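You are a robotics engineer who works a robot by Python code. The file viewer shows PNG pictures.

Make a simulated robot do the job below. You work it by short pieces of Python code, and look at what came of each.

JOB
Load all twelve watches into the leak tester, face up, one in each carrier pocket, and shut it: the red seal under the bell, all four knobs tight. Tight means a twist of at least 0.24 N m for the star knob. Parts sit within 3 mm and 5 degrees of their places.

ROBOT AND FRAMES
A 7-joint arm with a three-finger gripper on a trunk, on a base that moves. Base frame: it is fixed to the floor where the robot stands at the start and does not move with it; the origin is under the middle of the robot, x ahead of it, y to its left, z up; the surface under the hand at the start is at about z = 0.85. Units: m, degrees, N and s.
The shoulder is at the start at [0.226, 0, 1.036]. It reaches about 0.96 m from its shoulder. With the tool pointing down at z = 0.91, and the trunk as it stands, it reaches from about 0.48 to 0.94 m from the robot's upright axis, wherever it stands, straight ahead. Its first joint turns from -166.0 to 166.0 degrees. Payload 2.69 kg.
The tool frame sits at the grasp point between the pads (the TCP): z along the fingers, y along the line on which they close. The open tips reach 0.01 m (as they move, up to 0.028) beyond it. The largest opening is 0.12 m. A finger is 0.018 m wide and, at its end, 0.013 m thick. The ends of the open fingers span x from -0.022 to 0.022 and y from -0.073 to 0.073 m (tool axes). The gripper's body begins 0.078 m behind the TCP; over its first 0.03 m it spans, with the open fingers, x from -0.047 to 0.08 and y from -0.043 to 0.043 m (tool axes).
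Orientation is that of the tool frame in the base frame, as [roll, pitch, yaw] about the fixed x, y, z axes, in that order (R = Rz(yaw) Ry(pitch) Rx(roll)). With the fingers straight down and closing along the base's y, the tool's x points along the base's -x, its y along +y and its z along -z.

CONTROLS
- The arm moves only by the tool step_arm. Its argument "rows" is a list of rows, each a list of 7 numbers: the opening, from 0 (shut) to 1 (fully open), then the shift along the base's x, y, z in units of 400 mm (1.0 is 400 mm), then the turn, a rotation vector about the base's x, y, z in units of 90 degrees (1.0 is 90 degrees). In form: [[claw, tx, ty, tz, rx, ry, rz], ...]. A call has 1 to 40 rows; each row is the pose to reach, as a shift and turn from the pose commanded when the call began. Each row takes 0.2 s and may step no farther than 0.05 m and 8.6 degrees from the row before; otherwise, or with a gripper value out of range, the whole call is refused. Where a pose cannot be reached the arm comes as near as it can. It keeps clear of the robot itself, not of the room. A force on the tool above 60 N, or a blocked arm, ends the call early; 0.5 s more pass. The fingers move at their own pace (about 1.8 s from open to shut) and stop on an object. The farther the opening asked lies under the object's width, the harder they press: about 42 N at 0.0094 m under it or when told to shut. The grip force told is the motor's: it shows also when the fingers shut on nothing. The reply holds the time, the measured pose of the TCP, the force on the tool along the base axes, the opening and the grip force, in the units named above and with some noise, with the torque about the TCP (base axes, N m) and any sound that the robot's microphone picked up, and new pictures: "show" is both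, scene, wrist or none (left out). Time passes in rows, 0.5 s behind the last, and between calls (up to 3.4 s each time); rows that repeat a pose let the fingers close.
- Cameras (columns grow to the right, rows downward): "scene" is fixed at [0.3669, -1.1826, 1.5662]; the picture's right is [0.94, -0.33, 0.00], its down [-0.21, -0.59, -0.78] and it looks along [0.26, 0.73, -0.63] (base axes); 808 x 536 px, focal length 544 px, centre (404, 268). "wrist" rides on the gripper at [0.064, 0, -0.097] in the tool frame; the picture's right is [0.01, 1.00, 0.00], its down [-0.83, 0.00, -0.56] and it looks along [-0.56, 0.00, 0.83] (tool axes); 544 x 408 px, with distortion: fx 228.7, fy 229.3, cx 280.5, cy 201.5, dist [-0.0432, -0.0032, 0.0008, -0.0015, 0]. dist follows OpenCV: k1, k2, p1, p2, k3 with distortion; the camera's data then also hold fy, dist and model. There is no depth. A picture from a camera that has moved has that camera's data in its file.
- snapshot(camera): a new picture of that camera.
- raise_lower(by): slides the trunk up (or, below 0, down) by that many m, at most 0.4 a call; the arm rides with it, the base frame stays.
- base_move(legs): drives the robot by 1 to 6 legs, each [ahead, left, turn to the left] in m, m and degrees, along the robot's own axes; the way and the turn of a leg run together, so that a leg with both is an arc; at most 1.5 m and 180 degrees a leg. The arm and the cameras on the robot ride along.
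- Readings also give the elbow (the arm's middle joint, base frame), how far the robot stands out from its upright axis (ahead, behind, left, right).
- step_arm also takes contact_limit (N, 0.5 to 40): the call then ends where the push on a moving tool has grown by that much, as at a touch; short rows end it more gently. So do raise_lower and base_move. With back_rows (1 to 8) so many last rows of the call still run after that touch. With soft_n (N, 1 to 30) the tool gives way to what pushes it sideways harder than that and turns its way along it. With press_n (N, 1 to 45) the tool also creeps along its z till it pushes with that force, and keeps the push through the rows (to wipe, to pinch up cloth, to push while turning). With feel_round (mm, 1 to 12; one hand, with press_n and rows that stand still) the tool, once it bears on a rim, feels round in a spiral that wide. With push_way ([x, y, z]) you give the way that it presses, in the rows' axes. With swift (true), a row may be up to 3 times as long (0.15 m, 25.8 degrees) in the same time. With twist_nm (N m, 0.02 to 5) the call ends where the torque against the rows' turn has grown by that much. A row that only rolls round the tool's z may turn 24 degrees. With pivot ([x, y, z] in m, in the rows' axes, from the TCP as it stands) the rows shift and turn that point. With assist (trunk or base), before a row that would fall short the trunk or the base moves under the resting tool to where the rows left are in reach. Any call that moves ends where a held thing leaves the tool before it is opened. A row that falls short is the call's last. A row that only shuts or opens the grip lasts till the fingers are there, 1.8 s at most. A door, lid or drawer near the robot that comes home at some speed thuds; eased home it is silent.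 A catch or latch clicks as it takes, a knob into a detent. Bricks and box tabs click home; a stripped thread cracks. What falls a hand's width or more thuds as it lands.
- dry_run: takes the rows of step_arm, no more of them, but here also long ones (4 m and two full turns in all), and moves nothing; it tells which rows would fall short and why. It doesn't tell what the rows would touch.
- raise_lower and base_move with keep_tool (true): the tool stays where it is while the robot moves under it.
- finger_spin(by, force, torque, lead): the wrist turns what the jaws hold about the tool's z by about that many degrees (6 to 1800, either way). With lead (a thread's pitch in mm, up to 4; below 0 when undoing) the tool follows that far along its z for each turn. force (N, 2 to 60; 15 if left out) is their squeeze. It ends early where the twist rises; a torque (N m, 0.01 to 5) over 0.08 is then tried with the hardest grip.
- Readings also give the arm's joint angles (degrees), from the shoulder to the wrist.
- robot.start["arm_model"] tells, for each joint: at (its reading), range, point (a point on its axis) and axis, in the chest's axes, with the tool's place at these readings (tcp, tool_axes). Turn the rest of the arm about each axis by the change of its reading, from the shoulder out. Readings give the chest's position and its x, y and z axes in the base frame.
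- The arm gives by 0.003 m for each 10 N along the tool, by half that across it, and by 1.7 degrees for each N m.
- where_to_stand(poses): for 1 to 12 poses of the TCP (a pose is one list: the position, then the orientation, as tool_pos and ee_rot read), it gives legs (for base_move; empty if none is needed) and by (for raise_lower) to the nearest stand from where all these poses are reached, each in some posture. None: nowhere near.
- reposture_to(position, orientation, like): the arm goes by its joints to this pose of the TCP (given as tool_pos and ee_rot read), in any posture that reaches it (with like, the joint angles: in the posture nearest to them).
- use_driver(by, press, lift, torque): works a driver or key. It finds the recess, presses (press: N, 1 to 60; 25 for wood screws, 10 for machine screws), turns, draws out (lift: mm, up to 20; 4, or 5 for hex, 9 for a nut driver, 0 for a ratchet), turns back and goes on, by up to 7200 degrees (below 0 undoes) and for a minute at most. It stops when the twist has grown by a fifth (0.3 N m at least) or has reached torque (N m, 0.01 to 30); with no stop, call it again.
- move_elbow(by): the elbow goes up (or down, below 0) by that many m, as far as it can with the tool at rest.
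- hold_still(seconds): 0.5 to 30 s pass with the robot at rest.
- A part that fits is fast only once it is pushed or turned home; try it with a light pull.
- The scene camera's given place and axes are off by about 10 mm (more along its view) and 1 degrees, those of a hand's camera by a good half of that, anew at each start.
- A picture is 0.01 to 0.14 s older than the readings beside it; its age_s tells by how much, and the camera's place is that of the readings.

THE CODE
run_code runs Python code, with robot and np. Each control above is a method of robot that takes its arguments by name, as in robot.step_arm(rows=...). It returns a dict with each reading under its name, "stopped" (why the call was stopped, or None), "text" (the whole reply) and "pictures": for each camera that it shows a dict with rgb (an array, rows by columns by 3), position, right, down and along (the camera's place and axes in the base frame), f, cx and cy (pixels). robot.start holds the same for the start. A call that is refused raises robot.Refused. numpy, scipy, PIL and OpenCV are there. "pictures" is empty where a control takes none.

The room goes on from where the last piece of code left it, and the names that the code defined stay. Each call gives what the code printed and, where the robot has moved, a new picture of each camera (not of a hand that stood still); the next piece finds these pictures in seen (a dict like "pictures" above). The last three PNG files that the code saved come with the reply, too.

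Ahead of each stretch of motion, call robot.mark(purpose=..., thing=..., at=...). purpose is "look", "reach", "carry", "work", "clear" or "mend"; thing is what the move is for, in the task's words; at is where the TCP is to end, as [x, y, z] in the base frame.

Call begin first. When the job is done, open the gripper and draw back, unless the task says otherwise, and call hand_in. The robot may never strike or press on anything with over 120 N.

Request:
begin()

```text
The code runs in /workdir/runs/start0.
clock: 0.0
tool_pos: [0.6488, 0.0837, 1.1705]
ee_rot: [-179.9, -0.1, -179.9]
force: [0.8, -0.2, -0.4]
torque: [0.0, -0.01, 0.01]
finger_gap: 0.12
grasp_force: 0.0
joint angles: [-65.0, 120.9, 61.8, 87.8, 56.5, 115.2, 141.4]
elbow: [0.3812, 0.2556, 1.235]
trunk travel left (down, up): [-0.613, 0.0]
robot x, y, heading: [-0.0025, -0.0017, 0.0]
stands out: [0.7, 0.306, 0.332, 0.306]
chest position: [0.1258, -0.0017, 1.0367]
chest axes: [[1.0, 0.0, 0.0], [0.0, 1.0, 0.0], [0.0, 0.0, 1.0]]
at 0 s; pictures: scene, wrist
```

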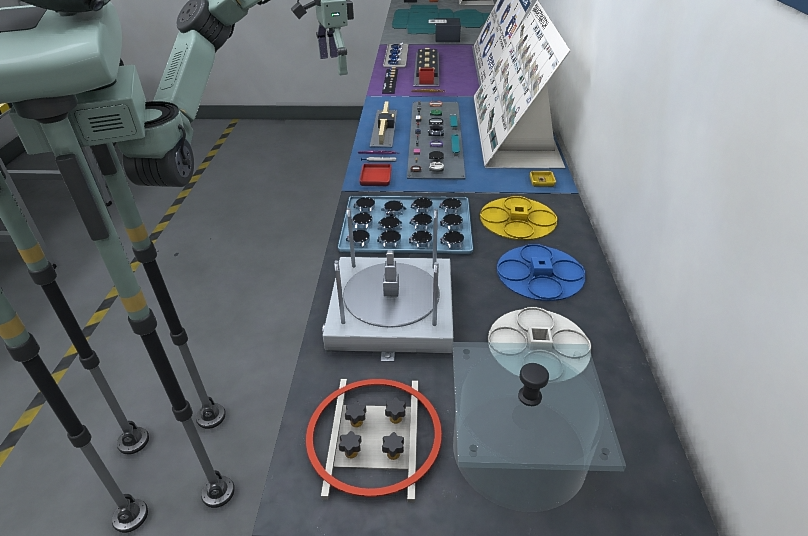

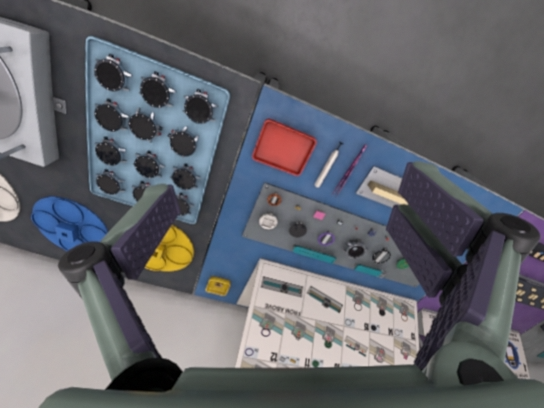

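```python
import numpy as np, cv2, json
from PIL import Image
s=robot.start
print(s.keys())
print(s['arm_model'])
for k,p in s['pictures'].items():
    print(k,{a:b for a,b in p.items() if a!='rgb'})
sc=s['pictures']['scene']['rgb']
def zoom(img,x0,y0,x1,y1,k,name):
    c=Image.fromarray(img[y0:y1,x0:x1]).resize((int((x1-x0)*k),int((y1-y0)*k)),Image.LANCZOS); c.save(name)
zoom(sc,300,180,630,370,4,'a.png')
zoom(sc,290,330,640,536,4,'b.png')
zoom(s['pictures']['wrist']['rgb'],0,0,300,300,4,'c.png')
```

```text
dict_keys(['stopped', 'text', 'clock', 'tool_pos', 'ee_rot', 'force', 'torque', 'finger_gap', 'grasp_force', 'joint angles', 'elbow', 'trunk travel left (down, up)', 'robot x, y, heading', 'stands out', 'chest position', 'chest axes', 'pictures', 'arm_model'])
{'at': [-64.96, 120.89, 61.76, 87.75, 56.55, 115.16, 141.42], 'range': [[-164.0, 164.0], [-66.0, 124.0], [-147.0, 147.0], [2.0, 147.0], [-164.0, 164.0], [-115.0, 115.0], [-172.0, 172.0]], 'point': [[0.1, 0.0, 0.1], [0.1, 0.0, 0.0], [0.1392, 0.084, 0.0554], [0.2553, 0.259, 0.1992], [0.3488, 0.2225, 0.2657], [0.5224, 0.0849, 0.37], [0.5224, 0.0847, 0.3]], 'axis': [[0.0, 0.0, -1.0], [0.906, -0.4233, 0.0], [0.3632, 0.7775, 0.5134], [0.6201, 0.2096, -0.756], [0.7091, -0.562, 0.4258], [0.6219, 0.7831, -0.002], [-0.0007, -0.002, -1.0]], 'slides': [False, False, False, False, False, False, False], 'tcp': [0.5222, 0.0844, 0.1346], 'tool_axes': [[-1.0, -0.0022, 0.0007], [-0.0022, 1.0, -0.002], [-0.0007, -0.002, -1.0]]}
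scene {'position': array([ 0.3669, -1.1826,  1.5662]), 'right': array([ 0.9429, -0.3332,  0.    ]), 'down': array([-0.2089, -0.5911, -0.7791]), 'along': array([ 0.2596,  0.7345, -0.627 ]), 'f': 543.6, 'cx': 404.0, 'cy': 268.0, 'age_s': 0.033}
wrist {'position': array([0.5832, 0.084 , 1.2673]), 'right': array([-0.0066,  1.    , -0.0023]), 'down': array([0.8313, 0.0068, 0.5557]), 'along': array([ 0.5557,  0.0018, -0.8313]), 'f': 228.7, 'cx': 280.5, 'cy': 201.5, 'fy': 229.3, 'dist': array([-0.0432, -0.0032,  0.0008, -0.0015,  0.    ]), 'model': 'radial', 'age_s': 0.045}
at 0 s; pictures: a.png, b.png, c.png
```

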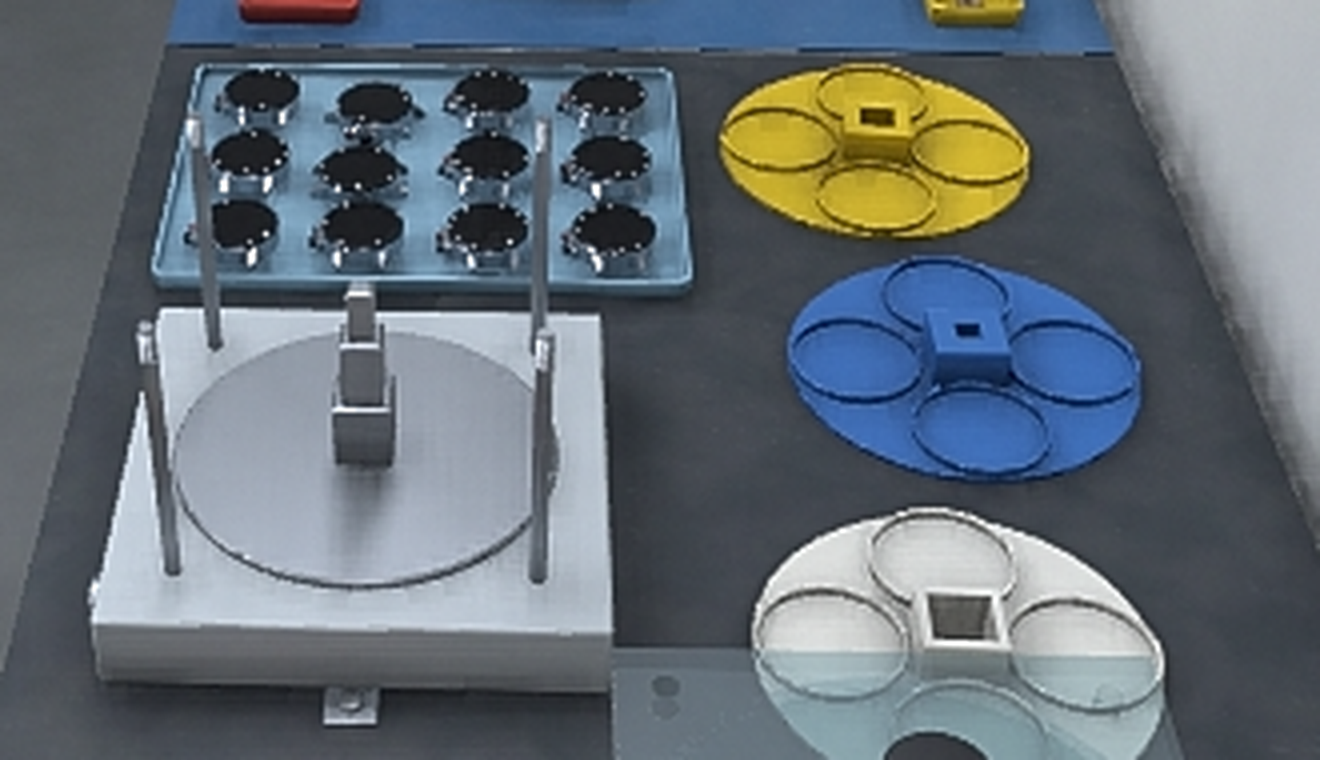

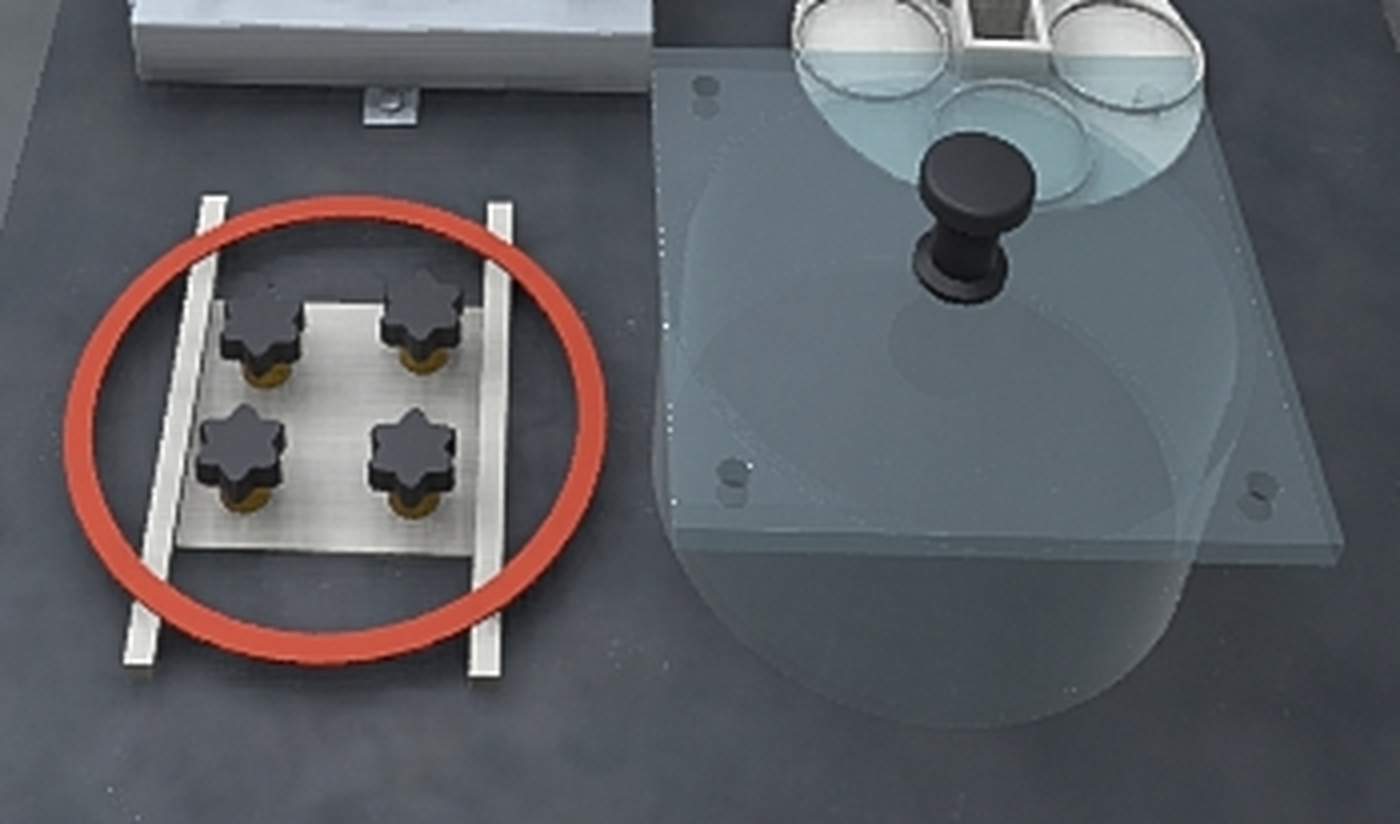

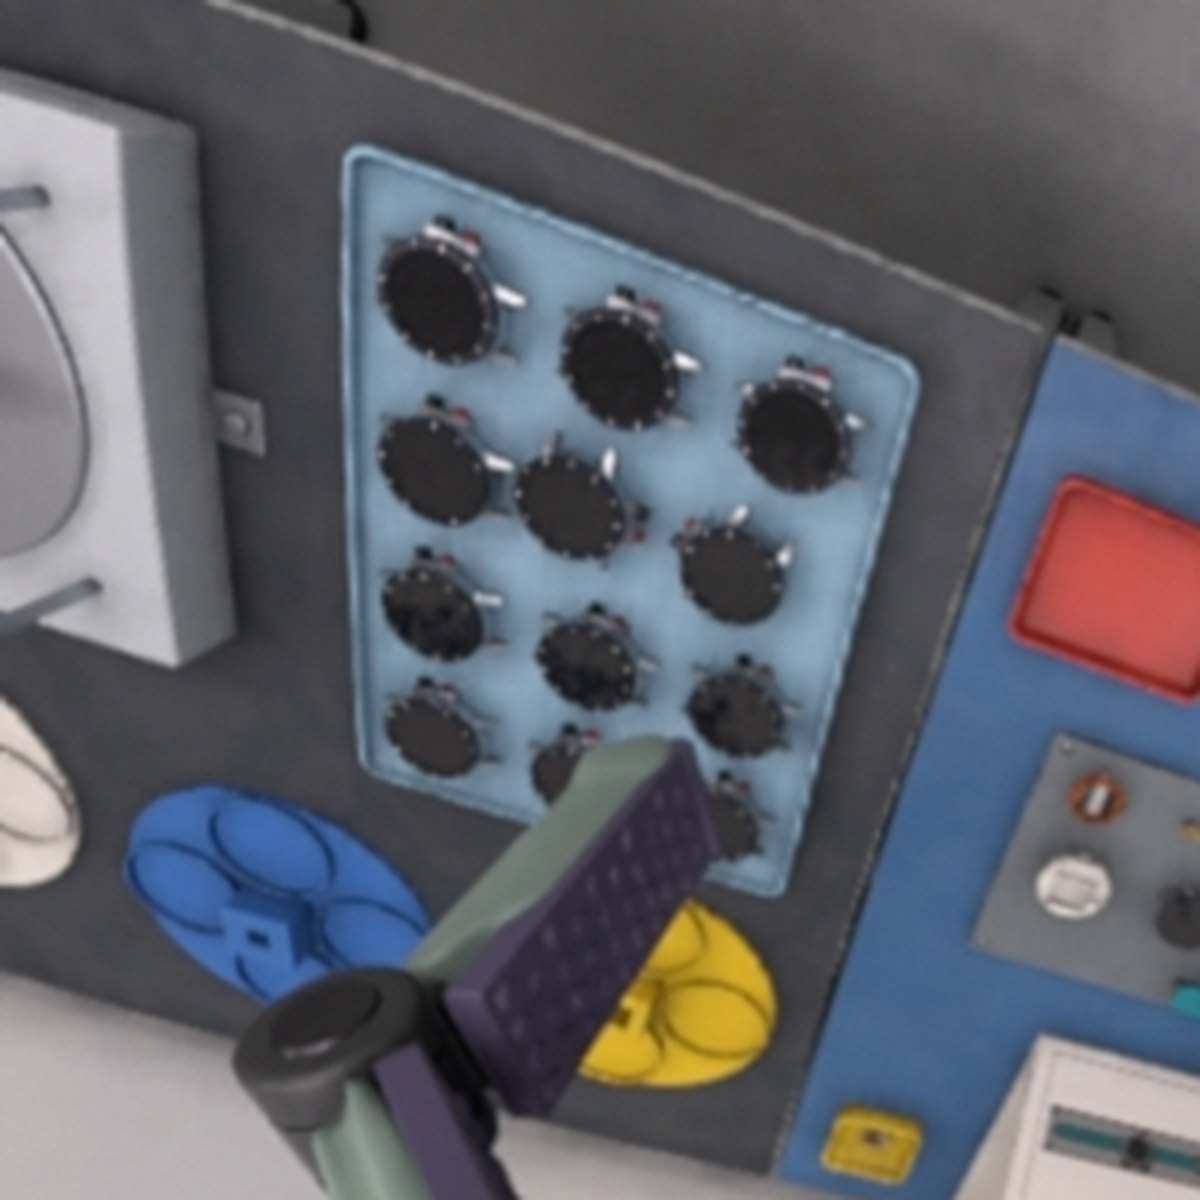

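```python
from scipy.spatial.transform import Rotation as Rot
def ray(cam,u,v):
    if 'dist' in cam and cam['dist'] is not None:
        K=np.array([[cam['f'],0,cam['cx']],[0,cam.get('fy',cam['f']),cam['cy']],[0,0,1]])
        x,y=cv2.undistortPoints(np.array([[[u,v]]],float),K,np.array(cam['dist'],float))[0,0]
    else:
        x,y=(u-cam['cx'])/cam['f'],(v-cam['cy'])/cam['f']
    d=np.array(cam['right'])*x+np.array(cam['down'])*y+np.array(cam['along'])
    return np.array(cam['position'],float),d/np.linalg.norm(d)
def onz(cam,u,v,z):
    o,d=ray(cam,u,v); return o+d*(z-o[2])/d[2]
def proj(cam,P):
    P=np.atleast_2d(P)-np.array(cam['position'])
    X=np.stack([P@cam['right'],P@cam['down'],P@cam['along']],1)
    x=X[:,0]/X[:,2];y=X[:,1]/X[:,2]
    if 'dist' in cam and cam['dist'] is not None:
        k1,k2,p1,p2,k3=cam['dist'];r2=x*x+y*y;f=1+k1*r2+k2*r2*r2+k3*r2**3
        x,y=x*f+2*p1*x*y+p2*(r2+2*x*x),y*f+p1*(r2+2*y*y)+2*p2*x*y
    return np.stack([cam['cx']+cam['f']*x,cam['cy']+cam.get('fy',cam['f'])*y],1)
def tri(obs):
    A=np.zeros((3,3));b=np.zeros(3)
    for c,u,v in obs:
        o,d=ray(c,u,v);M=np.eye(3)-np.outer(d,d);A+=M;b+=M@o
    P=np.linalg.solve(A,b)
    return P,[np.round(proj(c,P)[0]-[u,v],1) for c,u,v in obs]
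np.set_printoptions(precision=4,suppress=True,linewidth=160)
S0=s['pictures']['scene'];W0=s['pictures']['wrist']
A=lambda x,y:(300+x/4-0.375,180+y/4-0.375)
B=lambda x,y:(290+x/4-0.375,330+y/4-0.375)
C=lambda x,y:(x/4-0.375,y/4-0.375)
print('watch',tri([(S0,*A(240,225)),(W0,*C(437,300))]))
print('watch',tri([(S0,*A(262,92)),(W0,*C(793,437))]))
print('watch',tri([(S0,*A(613,228)),(W0,*C(432,735))]))
print('blue hole',tri([(S0,*A(967,330)),(W0,*C(258,940))]))
print('base corner',tri([(S0,*A(160,311)),(W0,*C(118,126))]))
print('base corner',tri([(S0,*A(601,314)),(W0,*C(177,667))]))
print('yellow box',tri([(S0,542,176),(W0,*C(873,1140))]))
for n,p,z in [('table edge',(253,535),.85),('table edge',(345,191),.85),('back',(718,535),.85),('back',(579,193),.85),
  ('white',A(960,640),.85),('blue',A(965,368),.85),('yellow',A(875,150),.85),('ring',B(335,430),.87),('ringL',B(65,430),.87),('ringR',B(607,415),.87),
  ('wL',A(752,630),.85),('wR',A(1165,660),.85),('disc',A(365,455),.89),('discL',A(175,460),.89),('discR',A(558,460),.89),
  ('stud',A(172,572),.885),('stud',A(539,580),.885),('stud',A(213,347),.885),('stud',A(539,350),.885),('bell bottom',B(930,720),.85)]:
    print(n,onz(S0,*p,z))
```

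```text
watch (array([ 0.6098, -0.2   ,  0.8497]), [array([ 1. , -0.2]), array([-0.2, -1.6])])
watch (array([ 0.6653, -0.0611,  0.8459]), [array([ 1.8, -0.5]), array([-0. , -2.8])])
watch (array([ 0.8087, -0.2773,  0.8556]), [array([ 2.1, -1.4]), array([-0.1, -2.7])])
blue hole (array([ 0.9406, -0.4364,  0.8684]), [array([ 2.7, -2.4]), array([ 0.2, -3.1])])
base corner (array([ 0.5413, -0.2922,  0.8726]), [array([ 1. , -0.1]), array([-0.3, -1.5])])
base corner (array([ 0.7581, -0.3749,  0.8782]), [array([ 2.3, -1.3]), array([-0.2, -2.8])])
yellow box (array([ 1.1449, -0.0944,  0.8519]), [array([ 1.1, -1.5]), array([-0. , -1.8])])
table edge [ 0.2925 -0.8019  0.85  ]
table edge [0.6259 0.0018 0.85  ]
back [ 0.8646 -1.0041  0.85  ]
back [ 1.183  -0.2055  0.85  ]
white [ 0.8256 -0.6197  0.85  ]
blue [ 0.9284 -0.45    0.85  ]
yellow [ 0.9842 -0.2523  0.85  ]
ring [ 0.4802 -0.7267  0.87  ]
ringL [ 0.3864 -0.6935  0.87  ]
ringR [ 0.5771 -0.7541  0.87  ]
wL [ 0.7398 -0.5828  0.85  ]
wR [ 0.9057 -0.661   0.85  ]
disc [ 0.5984 -0.4538  0.89  ]
discL [ 0.5135 -0.4276  0.89  ]
discR [ 0.6823 -0.4872  0.89  ]
stud [ 0.4945 -0.4942  0.885 ]
stud [ 0.6464 -0.5532  0.885 ]
stud [ 0.554  -0.3455  0.885 ]
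stud [ 0.7072 -0.4022  0.885 ]
bell bottom [ 0.6404 -0.8887  0.85  ]
at 0 s; pictures: none, as the robot has not moved
```

```python
TH=np.radians(-21.0)
U=np.array([np.cos(TH),np.sin(TH),0]);V=np.array([-np.sin(TH),np.cos(TH),0]);Z=np.array([0,0,1.])
def uv(P): P=np.array(P); return np.array([P[...,0]*U[0]+P[...,1]*U[1],P[...,0]*V[0]+P[...,1]*V[1]]+([P[...,2]] if P.shape[-1]>2 else [])).T
def W(u,v,z): return U*u+V*v+Z*z
def ortho(cam,u0,u1,v0,v1,z,res=0.0005,grid=0.05,img=None):
    # picture: right = +u, up = +v
    us=np.arange(u0,u1,res);vs=np.arange(v1,v0,-res)
    uu,vv=np.meshgrid(us,vs)
    P=uu.reshape(-1,1)*U+vv.reshape(-1,1)*V+Z*z
    px=proj(cam,P).astype(np.float32).reshape(len(vs),len(us),2)
    im=cv2.remap(cam['rgb'] if img is None else img,px[...,0],px[...,1],cv2.INTER_CUBIC)
    if grid:
        im=im.copy()
        for g in np.arange(np.ceil(u0/grid)*grid,u1,grid):
            x=int(round((g-u0)/res));cv2.line(im,(x,0),(x,12),(0,255,0),1);cv2.putText(im,'%.3f'%g,(x+2,24),0,0.4,(0,255,0),1)
            for h in np.arange(np.ceil(v0/grid)*grid,v1,grid):
                y=int(round((v1-h)/res));cv2.drawMarker(im,(x,y),(0,255,0),cv2.MARKER_CROSS,7,1)
        for h in np.arange(np.ceil(v0/grid)*grid,v1,grid):
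            y=int(round((v1-h)/res));cv2.putText(im,'%.3f'%h,(2,y-2),0,0.4,(0,255,0),1)
    return im
def save(im,n): Image.fromarray(im).save(n)
snaps=[robot.snapshot(camera='scene') for i in range(8)]
print(snaps[0].keys())
S0=dict(S0); S0['rgb']=np.mean([x['pictures']['scene']['rgb'].astype(float) for x in snaps],0).round().astype(np.uint8)
save(ortho(S0,0.55,1.15,-0.35,0.28,0.85),'a.png')
save(ortho(S0,0.55,1.15,-0.65,-0.05,0.875),'b.png')
zoom(S0['rgb'],315,195,465,365,8,'c.png')
```

```text
dict_keys(['stopped', 'text', 'taken', 'pictures'])
at 0 s; pictures: a.png, b.png, c.png
```

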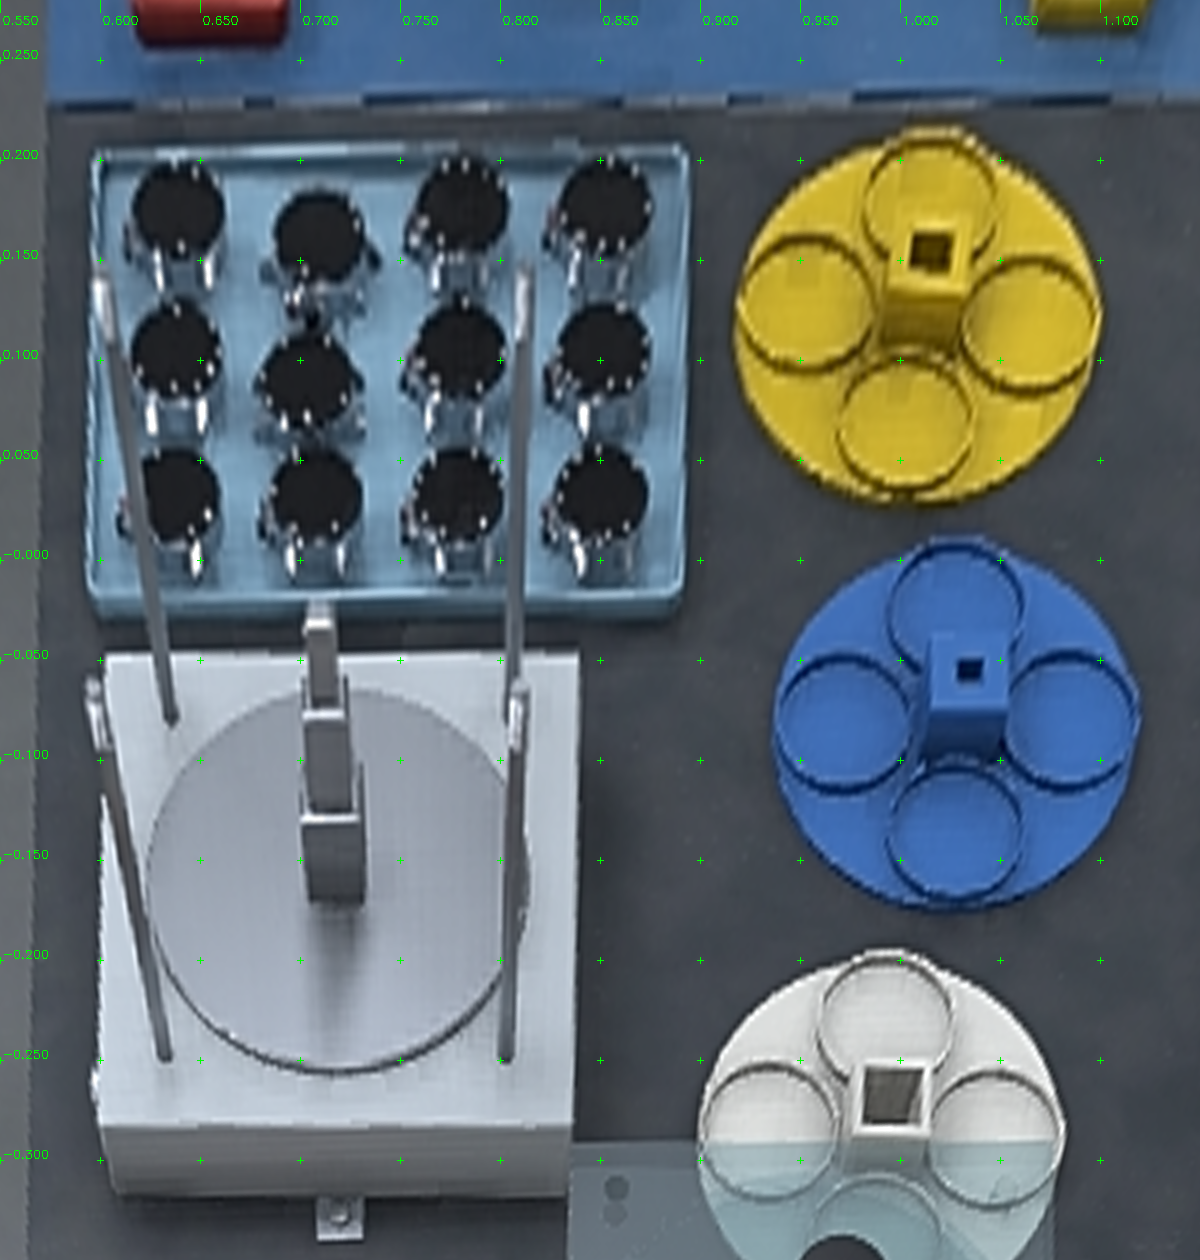

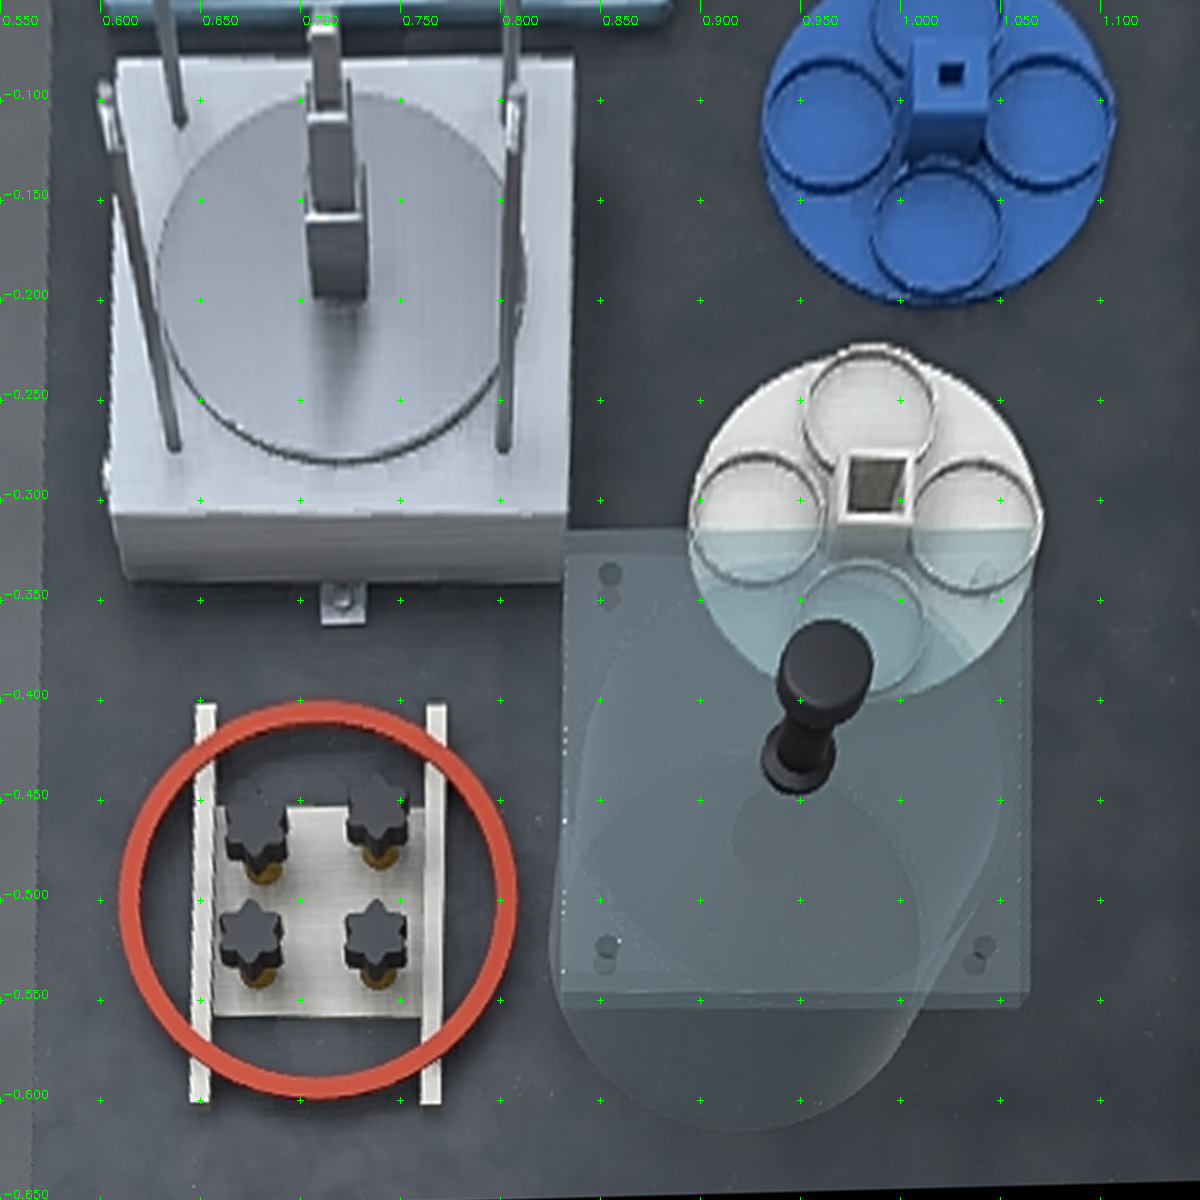

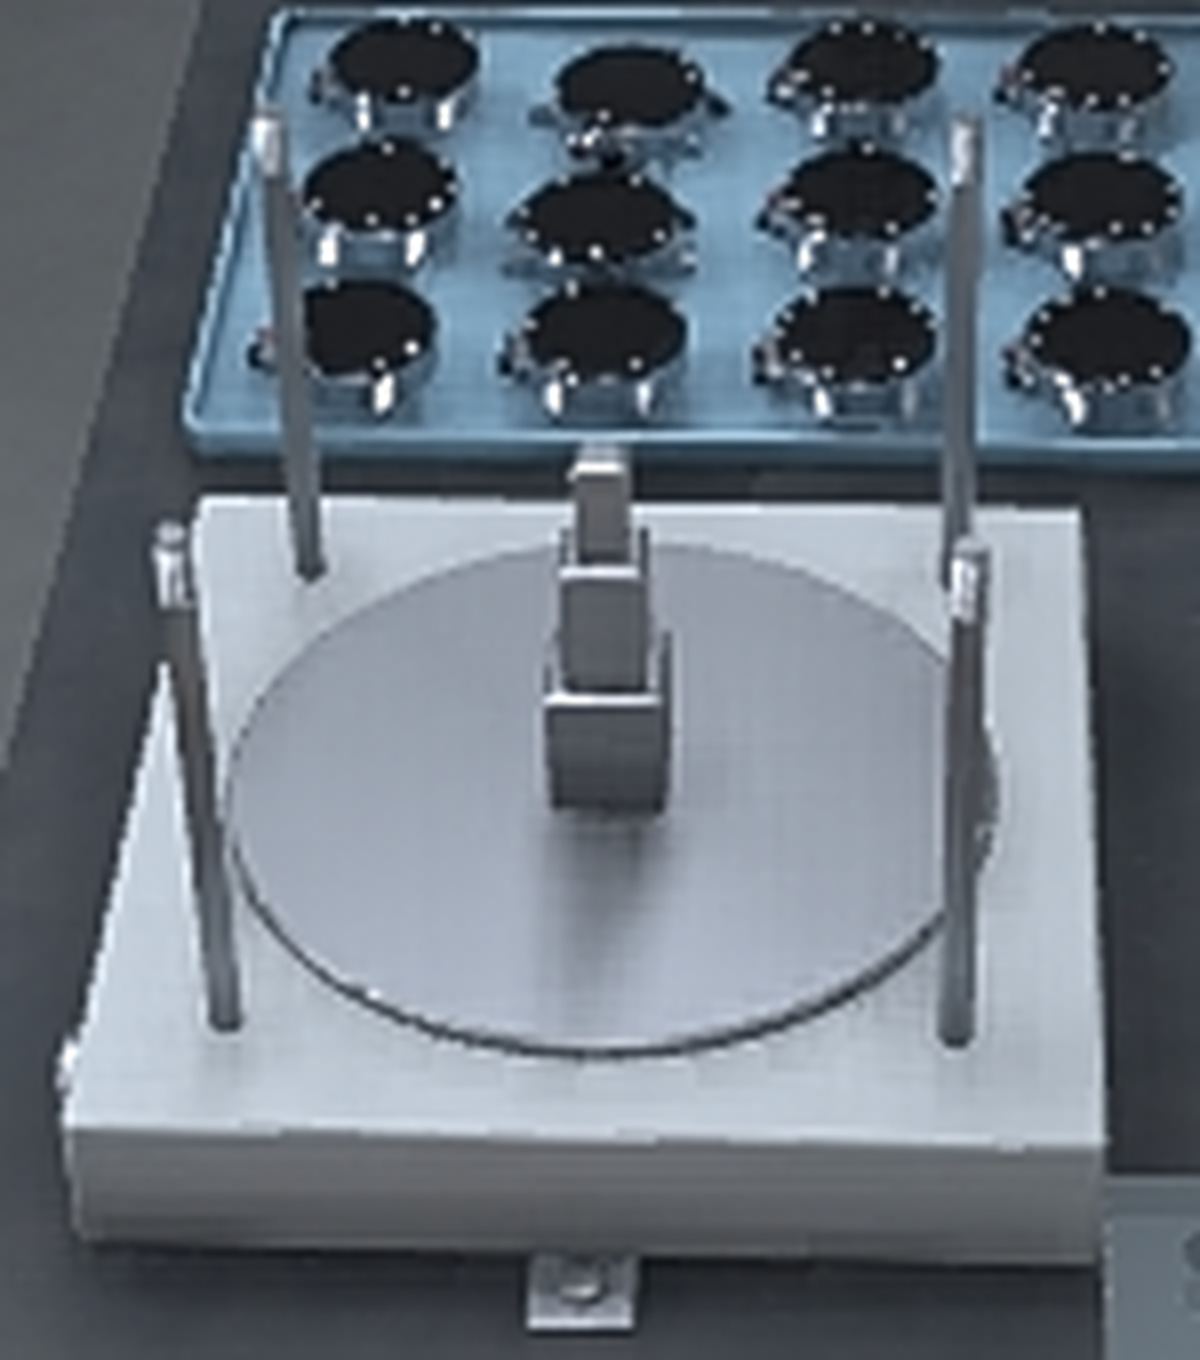

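```python
C8=lambda x,y:(315+x/8-0.4375,195+y/8-0.4375)
def height(cam,base,top,z):
    P=onz(cam,*base,z);zs=np.arange(z-0.06,z+0.2,0.0002)
    e=np.linalg.norm(proj(cam,np.c_[np.full(len(zs),P[0]),np.full(len(zs),P[1]),zs])-top,axis=1)
    return uv(P),zs[e.argmin()]-z,e.min()
zb=0.88
print('base h',height(S0,C8(1100,1143),C8(1097,1262),zb))
for b,t in [((226,1022),(170,528)),((957,1038),(968,543)),((312,572),(266,116)),((957,585),(964,120))]:
    print('stud',height(S0,C8(*b),C8(*t),zb))
print('post1',height(S0,C8(608,808),C8(605,702),zb+.004))
# arm model
am=s['arm_model'];q0=np.array(am['at']);PT=np.array(am['point']);AX=np.array(am['axis']);AX/=np.linalg.norm(AX,axis=1)[:,None]
RNG=np.array(am['range']);T0=np.eye(4);T0[:3,:3]=np.array(am['tool_axes']).T;T0[:3,3]=am['tcp']
def fk(q,all=False):
    T=np.eye(4);pts=[]
    for i in range(7):
        R=Rot.from_rotvec(AX[i]*np.radians(q[i]-q0[i])).as_matrix();M=np.eye(4);M[:3,:3]=R;M[:3,3]=PT[i]-R@PT[i]
        pts.append((T@np.r_[PT[i],1])[:3]);T=T@M
    return (T@T0,np.array(pts)) if all else T@T0
def Rtool(yaw,lean=0.):
    # yaw: degrees about z relative to bench (0: camera toward robot, closing along v); lean: tips outward about tool y
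    return (Rot.from_euler('z',np.degrees(TH)+yaw,degrees=True)*Rot.from_euler('y',-lean,degrees=True)).as_matrix()@np.diag([-1.,1,-1])
poses=[]
def pose(u,v,z,yaw):
    return list(W(u,v,z))+list(Rot.from_matrix(Rtool(yaw)).as_euler('xyz',degrees=True))
L=[(0.64,0.02,0.885,0),(0.64,0.155,0.885,0),(1.065,0.115,0.885,0),(1.01,0.175,0.885,90),(1.085,-0.08,0.885,0),(1.045,-0.29,0.885,0),(0.92,-0.52,1.0,0),(0.72,-0.19,1.172,0),(0.64,-0.27,1.05,0),(0.64,-0.11,1.05,0),(0.68,-0.54,0.9,0),(0.62,-0.19,0.91,90)]
r=robot.where_to_stand(poses=[pose(*l) for l in L]);print(r['text'])
```

```text
base h (array([ 0.8321, -0.3104,  0.88  ]), np.float64(-0.03760000000000241), np.float64(0.7746223824205848))
stud (array([ 0.6381, -0.2783,  0.88  ]), np.float64(0.14079999999997794), np.float64(0.9266467959413791))
stud (array([ 0.8016, -0.279 ,  0.88  ]), np.float64(0.140399999999978), np.float64(1.6686922401827278))
stud (array([ 0.6414, -0.1168,  0.88  ]), np.float64(0.13639999999997843), np.float64(1.517786208799861))
stud (array([ 0.8043, -0.1177,  0.88  ]), np.float64(0.1383999999999782), np.float64(1.74970665294496))
post1 (array([ 0.7206, -0.2087,  0.884 ]), np.float64(0.03279999999998984), np.float64(0.1231947313337273))
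legs: None
by: None
at 0 s; pictures: scene, wrist
```

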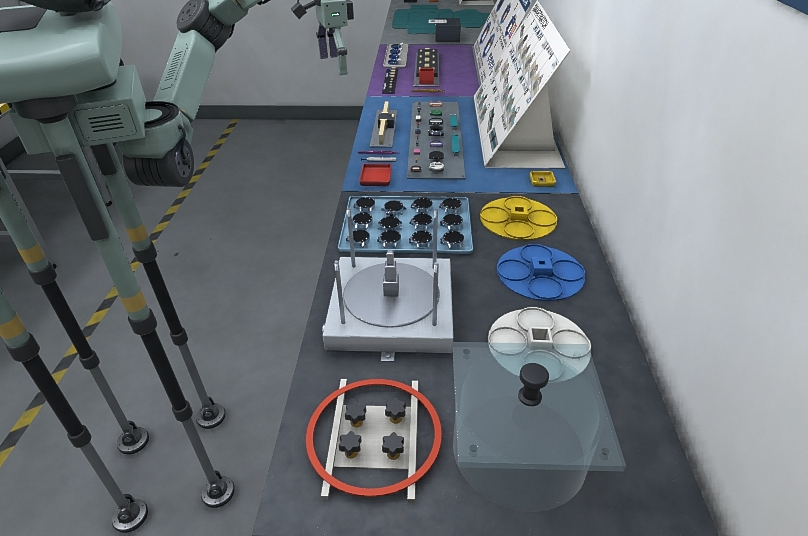

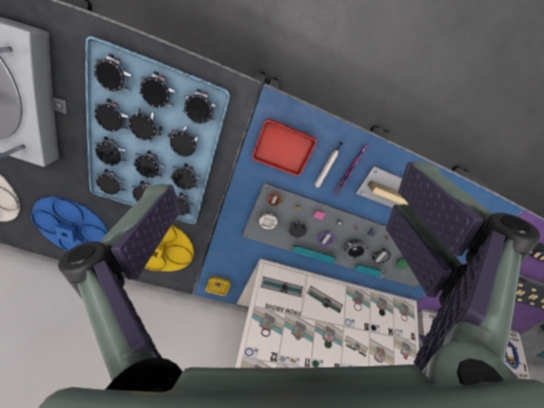

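```python
from scipy.optimize import least_squares
def chestT(su,sv,head=0.,cz=1.0367):
    R=Rot.from_euler('z',np.degrees(TH)+head,degrees=True).as_matrix();T=np.eye(4);T[:3,:3]=R;T[:3,3]=W(su,sv,cz)+R@[0.1283,0,0];return T
def ik(Tc,P,R,qi,w=1e-4,margin=1.0):
    Td=np.eye(4);Td[:3,:3]=R;Td[:3,3]=P;Td=np.linalg.inv(Tc)@Td
    def f(q):
        T=fk(q);return np.r_[(T[:3,3]-Td[:3,3]),0.3*Rot.from_matrix(T[:3,:3]@Td[:3,:3].T).as_rotvec(),w*np.radians(q-qi)]
    lo,hi=RNG[:,0]+margin,RNG[:,1]-margin
    r=least_squares(f,np.clip(qi,lo+1e-3,hi-1e-3),bounds=(lo,hi),x_scale=50,max_nfev=60)
    return r.x,np.linalg.norm(r.fun[:6])
for su,sv in [(0.15,-0.15),(0.18,-0.15),(0.2,-0.15)]:
    Tc=chestT(su,sv);print(su,sv)
    for l in L:
        q,e=ik(Tc,W(*l[:3]),Rtool(l[3]),q0);print('  ',l,np.round(q),round(e*1000,1))
```

```text
0.15 -0.15
   (0.64, 0.02, 0.885, 0) [-100.   87.   73.  138.   79.  104.  141.] 0.0
   (0.64, 0.155, 0.885, 0) [-109.   89.   76.  122.   84.  103.  167.] 0.0
   (1.065, 0.115, 0.885, 0) [-44.  96.  88.  48.  90.  92. 171.] 51.5
   (1.01, 0.175, 0.885, 90) [-42.  96.  88.  28.  89.  97. 103.] 0.0
   (1.085, -0.08, 0.885, 0) [-20.  96.  87.  29.  90.  97. 171.] 0.3
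   (1.045, -0.29, 0.885, 0) [-12.  98.  90.  48.  84.  95. 144.] 0.0
   (0.92, -0.52, 1.0, 0) [ 10. 114. 102.  49.  64.  97. 123.] 0.0
   (0.72, -0.19, 1.172, 0) [-59. 122.  53. 102.  47. 113. 117.] 0.0
   (0.64, -0.27, 1.05, 0) [-58. 123.  57. 128.  45.  92.  99.] 0.0
   (0.64, -0.11, 1.05, 0) [-84. 111.  51. 131.  48. 103. 121.] 0.0
   (0.68, -0.54, 0.9, 0) [ -1. 111.  92. 103.  70.  84.  79.] 0.0
   (0.62, -0.19, 0.91, 90) [-57.  80.  61. 146.  70. 114.  -1.] 8.1
0.18 -0.15
   (0.64, 0.02, 0.885, 0) [-106.   89.   72.  142.   77.  101.  143.] 0.0
   (0.64, 0.155, 0.885, 0) [-113.   83.   72.  126.   85.  109.  168.] 0.0
   (1.065, 0.115, 0.885, 0) [-47.  96.  86.  53.  90.  94. 171.] 35.9
   (1.01, 0.175, 0.885, 90) [-52.  97.  88.  47.  86.  96.  95.] 0.0
   (1.085, -0.08, 0.885, 0) [-30.  98.  90.  48.  84.  95. 162.] 0.0
   (1.045, -0.29, 0.885, 0) [-18.  98.  90.  61.  83.  94. 137.] 0.0
   (0.92, -0.52, 1.0, 0) [  6. 116. 101.  59.  62.  95. 117.] 0.0
   (0.72, -0.19, 1.172, 0) [-62. 122.  49. 107.  44. 113. 113.] 0.0
   (0.64, -0.27, 1.05, 0) [-59. 123.  52. 131.  42.  91.  96.] 0.0
   (0.64, -0.11, 1.05, 0) [-87. 109.  47. 135.  45. 103. 119.] 0.0
   (0.68, -0.54, 0.9, 0) [  0. 111.  91. 107.  70.  83.  74.] 0.0
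   (0.62, -0.19, 0.91, 90) [-56.  81.  60. 146.  66. 114.  -4.] 30.1
0.2 -0.15
   (0.64, 0.02, 0.885, 0) [-108.   83.   70.  145.   77.  107.  142.] 0.0
   (0.64, 0.155, 0.885, 0) [-118.   88.   75.  128.   82.  103.  170.] 0.0
   (1.065, 0.115, 0.885, 0) [-50.  95.  85.  56.  90.  95. 171.] 26.1
   (1.01, 0.175, 0.885, 90) [-57.  98.  91.  55.  83.  94.  92.] 0.0
   (1.085, -0.08, 0.885, 0) [-35.  98.  89.  57.  84.  95. 157.] 0.0
   (1.045, -0.29, 0.885, 0) [-21.  99.  89.  67.  82.  94. 133.] 0.0
   (0.92, -0.52, 1.0, 0) [  3. 116.  97.  64.  64.  95. 113.] 0.0
   (0.72, -0.19, 1.172, 0) [-64. 122.  46. 109.  42. 112. 111.] 0.0
   (0.64, -0.27, 1.05, 0) [-60. 123.  50. 134.  40.  91.  93.] 0.0
   (0.64, -0.11, 1.05, 0) [-89. 109.  44. 137.  42. 104. 118.] 0.0
   (0.68, -0.54, 0.9, 0) [  1. 110.  90. 109.  70.  84.  71.] 0.0
   (0.62, -0.19, 0.91, 90) [-55.  82.  59. 146.  63. 114.  -6.] 44.7
at 0 s; pictures: none, as the robot has not moved
```

```python
tgt=W(0.18,-0.12,0)[:2];cur=np.array(s['robot x, y, heading'][:2]);th=TH
M=np.array([[np.sin(th),-(1-np.cos(th))],[1-np.cos(th),np.sin(th)]])/th
leg=np.linalg.solve(M,tgt-cur);print(leg)
IM={}
IM['w0']=s['pictures']['wrist']
LOG={'w0':s}
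robot.mark(purpose='reach',thing='red seal',at=list(W(0.83,-0.035,1.17)))
r=robot.base_move(legs=[[float(leg[0]),float(leg[1]),float(np.degrees(th))]]);print(r['text'])
def snap(name,cam='wrist',n=4):
    ps=[robot.snapshot(camera=cam)['pictures'][cam] for i in range(n)]
    p=dict(ps[-1]);p['rgb']=np.mean([x['rgb'].astype(float) for x in ps],0).round().astype(np.uint8)
    p['spread']=np.std([x['position'] for x in ps],0)
    for k in ['position','right','down','along']: p[k]=np.mean([x[k] for x in ps],0)
    IM[name]=p;return p
p=snap('w1');print({a:b for a,b in p.items() if a!='rgb'})
zoom(p['rgb'],0,0,544,408,2.5,'a.png')
```

```text
[ 0.1581 -0.1495]
clock: 2.1
tool_pos: [0.7616, -0.3245, 1.1711]
ee_rot: [-179.9, 0.0, 159.5]
force: [0.2, 0.0, -0.2]
torque: [0.03, 0.01, 0.03]
finger_gap: 0.12
grasp_force: 0.1
joint angles: [-65.0, 120.9, 61.8, 87.8, 56.5, 115.2, 141.4]
elbow: [0.5744, -0.0647, 1.2334]
trunk travel left (down, up): [-0.613, 0.0]
robot x, y, heading: [0.1275, -0.1721, -20.6]
stands out: [0.7, 0.306, 0.332, 0.306]
chest position: [0.243, -0.2182, 1.0365]
chest axes: [[0.9353, -0.3537, -0.0001], [0.3537, 0.9353, 0.0002], [0.0, -0.0002, 1.0]]
{'position': array([ 0.701 , -0.3024,  1.2673]), 'right': array([ 0.3481,  0.9375, -0.0017]), 'down': array([ 0.7793, -0.2883,  0.5565]), 'along': array([ 0.5212, -0.195 , -0.8309]), 'f': 228.7, 'cx': 280.5, 'cy': 201.5, 'fy': 229.3, 'dist': array([-0.0432, -0.0032,  0.0008, -0.0015,  0.    ]), 'model': 'radial', 'age_s': 0.021, 'spread': array([0., 0., 0.])}
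at 2 s; pictures: scene, wrist, a.png
```

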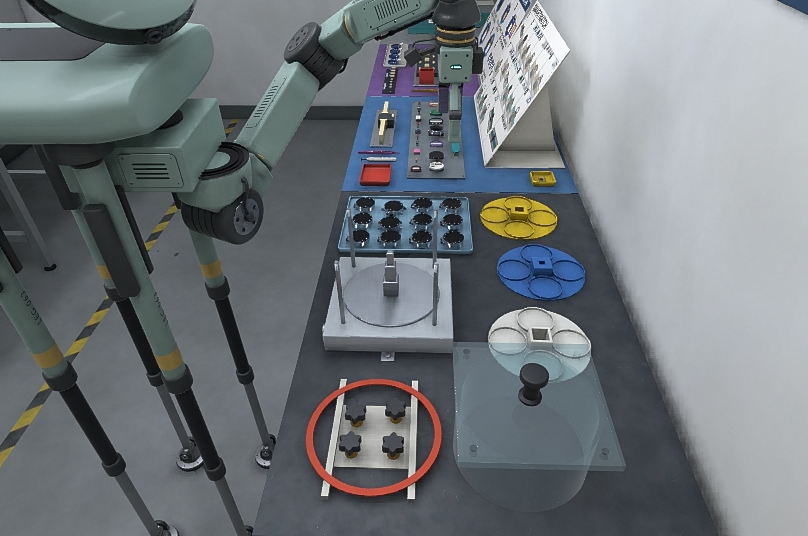

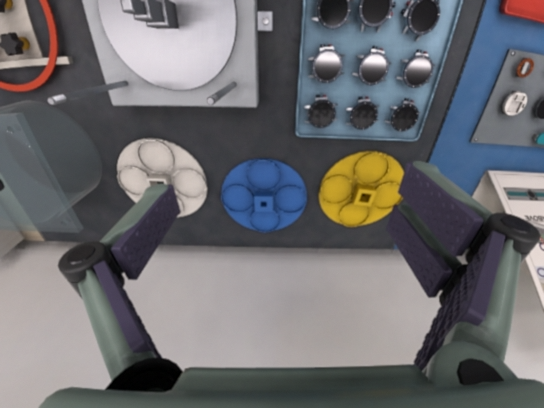

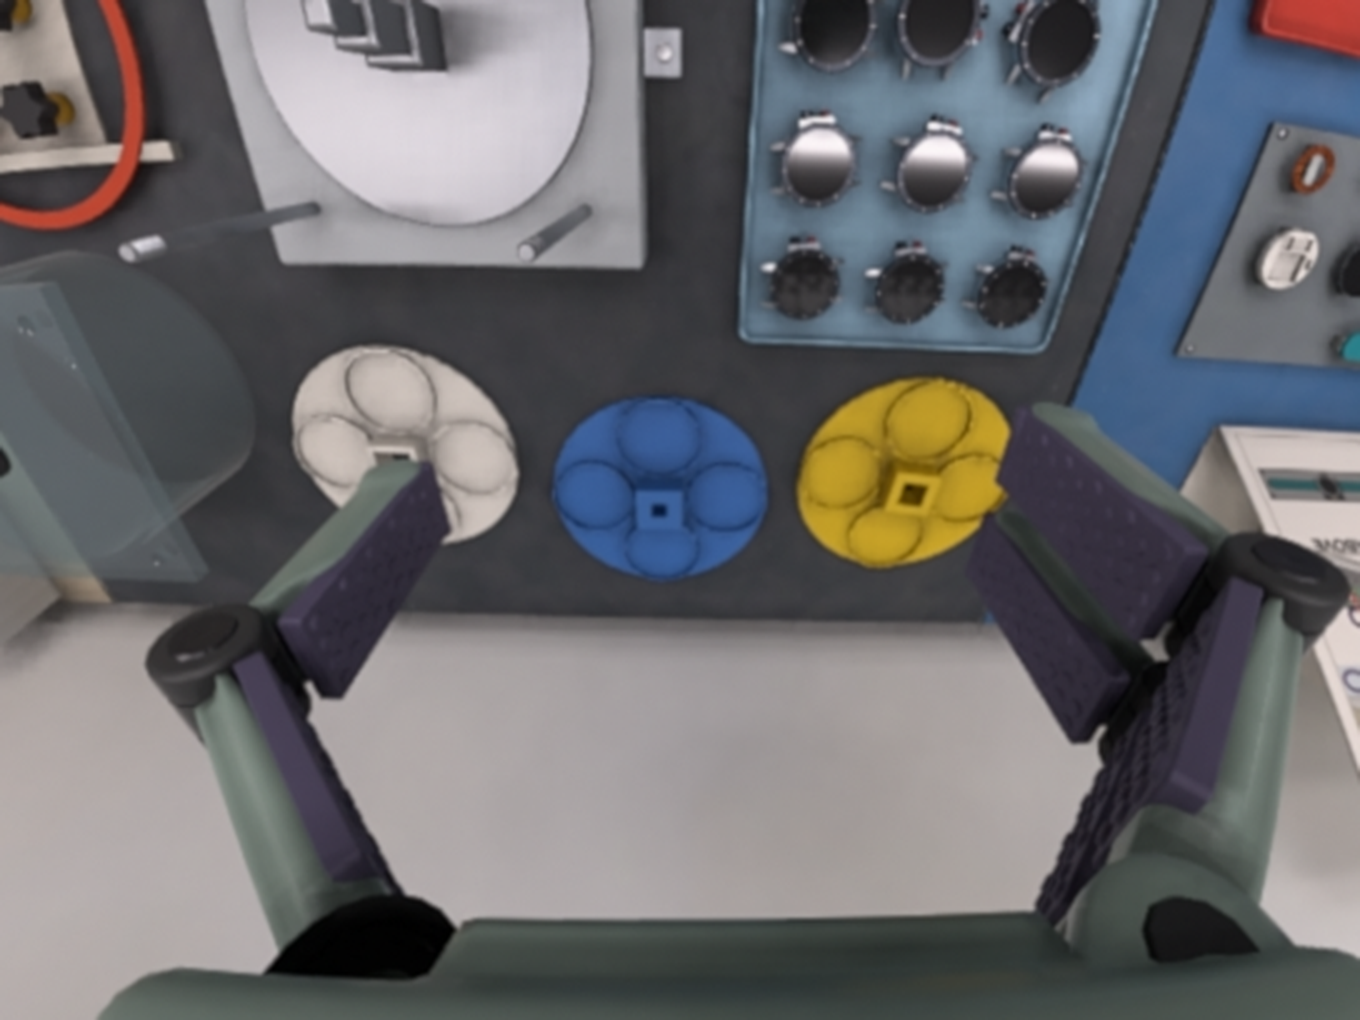

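```python
LOG['w1']=r
# given camera mount (tool frame), estimated from readings
def camT(c):
    T=np.eye(4);T[:3,:3]=np.c_[c['right'],c['down'],c['along']];T[:3,3]=c['position'];return T
def readT(r):
    T=np.eye(4);T[:3,:3]=Rot.from_euler('xyz',r['ee_rot'],degrees=True).as_matrix();T[:3,3]=r['tool_pos'];return T
for k in ['w0','w1']:
    print(np.linalg.inv(readT(LOG[k]))@camT(IM[k]))
print(r['tool_pos'],r['ee_rot'],repr(IM['w1']['position'][0]))
def plan(P0,R0,g0,wps,vmax=0.22,acc=0.45,wmax=38.,blend=0.04,vend=None):
    """wps: list of (pos, R or None, gap or None). returns list of (pos,R,gap) per 0.2 s row"""
    Ps=[np.array(P0,float)];Rs=[Rot.from_matrix(R0)];Gs=[g0]
    for p,R,g in wps:
        Ps.append(np.array(p,float));Rs.append(Rs[-1] if R is None else Rot.from_matrix(R));Gs.append(Gs[-1] if g is None else g)
    # rotations as unwrapped rotvec offsets from start
    X=[];rv=np.zeros(3)
    for i,(p,R,g) in enumerate(zip(Ps,Rs,Gs)):
        if i: 
            c=(R*Rs[0].inv()).as_rotvec();n=np.linalg.norm(c)
            guess=rv+(R*Rs[i-1].inv()).as_rotvec()
            alts=[c]+([c*(n-2*np.pi)/n] if n>1e-6 else [])
            rv=min(alts,key=lambda a:np.linalg.norm(a-guess))
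        X.append(np.r_[p,rv,g])
    X=np.array(X);k=vmax/np.radians(wmax)
    ln=lambda d:max(np.linalg.norm(d[:3]),k*np.linalg.norm(d[3:6]),1e-6)
    pts=[X[0]]
    for i in range(1,len(X)-1):
        a,b=X[i-1]-X[i],X[i+1]-X[i];bl=blend[i-1] if hasattr(blend,'__len__') else blend
        fa=min(bl/max(np.linalg.norm(a[:3]),1e-6),0.5 if i>1 else 0.8);fb=min(bl/max(np.linalg.norm(b[:3]),1e-6),0.5 if i<len(X)-2 else 0.8)
        A_,B_=X[i]+a*fa,X[i]+b*fb
        for t in np.linspace(0,1,30)[1:]: pts.append(pts[-1]+(A_-pts[-1])*(1/(round((1-t)*29)+1)))
        for t in np.linspace(0,1,20)[1:]: pts.append((1-t)**2*A_+2*t*(1-t)*X[i]+t*t*B_)
    st=pts[-1]
    for t in np.linspace(0,1,60)[1:]: pts.append(st+(X[-1]-st)*t)
    pts=np.array(pts);d=np.array([ln(x) for x in np.diff(pts,axis=0)]);S=np.r_[0,np.cumsum(d)]
    ss=np.linspace(0,S[-1],400);ae=acc if vend is None else vend
    v=np.minimum(vmax,np.minimum(np.sqrt(2*acc*(ss+1e-5)),np.sqrt(2*ae*(S[-1]-ss+1e-5))))
    t=np.r_[0,np.cumsum(np.diff(ss)/((v[1:]+v[:-1])/2))];n=max(1,int(np.ceil(t[-1]/0.2)))
    sr=np.interp(np.linspace(0,t[-1],n+1)[1:],t,ss)
    Y=np.stack([np.interp(sr,S,pts[:,j]) for j in range(7)],1)
    return Y
def torows(Y,P0):
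    return [[float(np.clip(y[6]/0.12,0,1))]+[float(x) for x in (y[:3]-P0)/0.4]+[float(x) for x in np.degrees(y[3:6])/90] for y in Y]
T=readT(r)
Y=plan(T[:3,3],T[:3,:3],0.12,[(W(0.72,-0.38,1.10),Rtool(-6),0.044),(W(0.712,-0.405,0.99),Rtool(-6),0.044)])
print(len(Y));print(np.c_[uv(Y[:,:3]),Y[:,6]])
d=robot.dry_run(rows=torows(Y,T[:3,3]));print(d)
```

```text
[[ 0.0049 -0.8303 -0.5572  0.0658]
 [ 1.      0.0044  0.0023  0.0002]
 [ 0.0006 -0.5572  0.8303 -0.0967]
 [ 0.      0.      0.      1.    ]]
[[ 0.0023 -0.8309 -0.5565  0.0645]
 [ 1.      0.0019  0.0013 -0.0007]
 [-0.     -0.5565  0.8309 -0.0962]
 [ 0.      0.      0.      1.    ]]
[0.7616, -0.3245, 1.1711] [-179.9, 0.0, 159.5] np.float64(0.701)
14
[[ 0.8248 -0.0381  1.1695  0.1182]
 [ 0.8177 -0.0613  1.1648  0.1132]
 [ 0.8065 -0.098   1.1573  0.1052]
 [ 0.7945 -0.137   1.1494  0.0968]
 [ 0.7825 -0.1761  1.1414  0.0883]
 [ 0.7706 -0.2151  1.1335  0.0798]
 [ 0.7586 -0.2542  1.1256  0.0713]
 [ 0.7466 -0.2932  1.1176  0.0629]
 [ 0.7346 -0.3322  1.1097  0.0544]
 [ 0.7233 -0.3691  1.0955  0.0467]
 [ 0.7171 -0.389   1.0605  0.044 ]
 [ 0.7144 -0.3976  1.0224  0.044 ]
 [ 0.7126 -0.4031  0.9984  0.044 ]
 [ 0.712  -0.405   0.99    0.044 ]]
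{'stopped': None, 'text': 'every row is in reach', 'every row is in reach': '', 'pictures': {}}
at 2 s; pictures: scene, wrist
```

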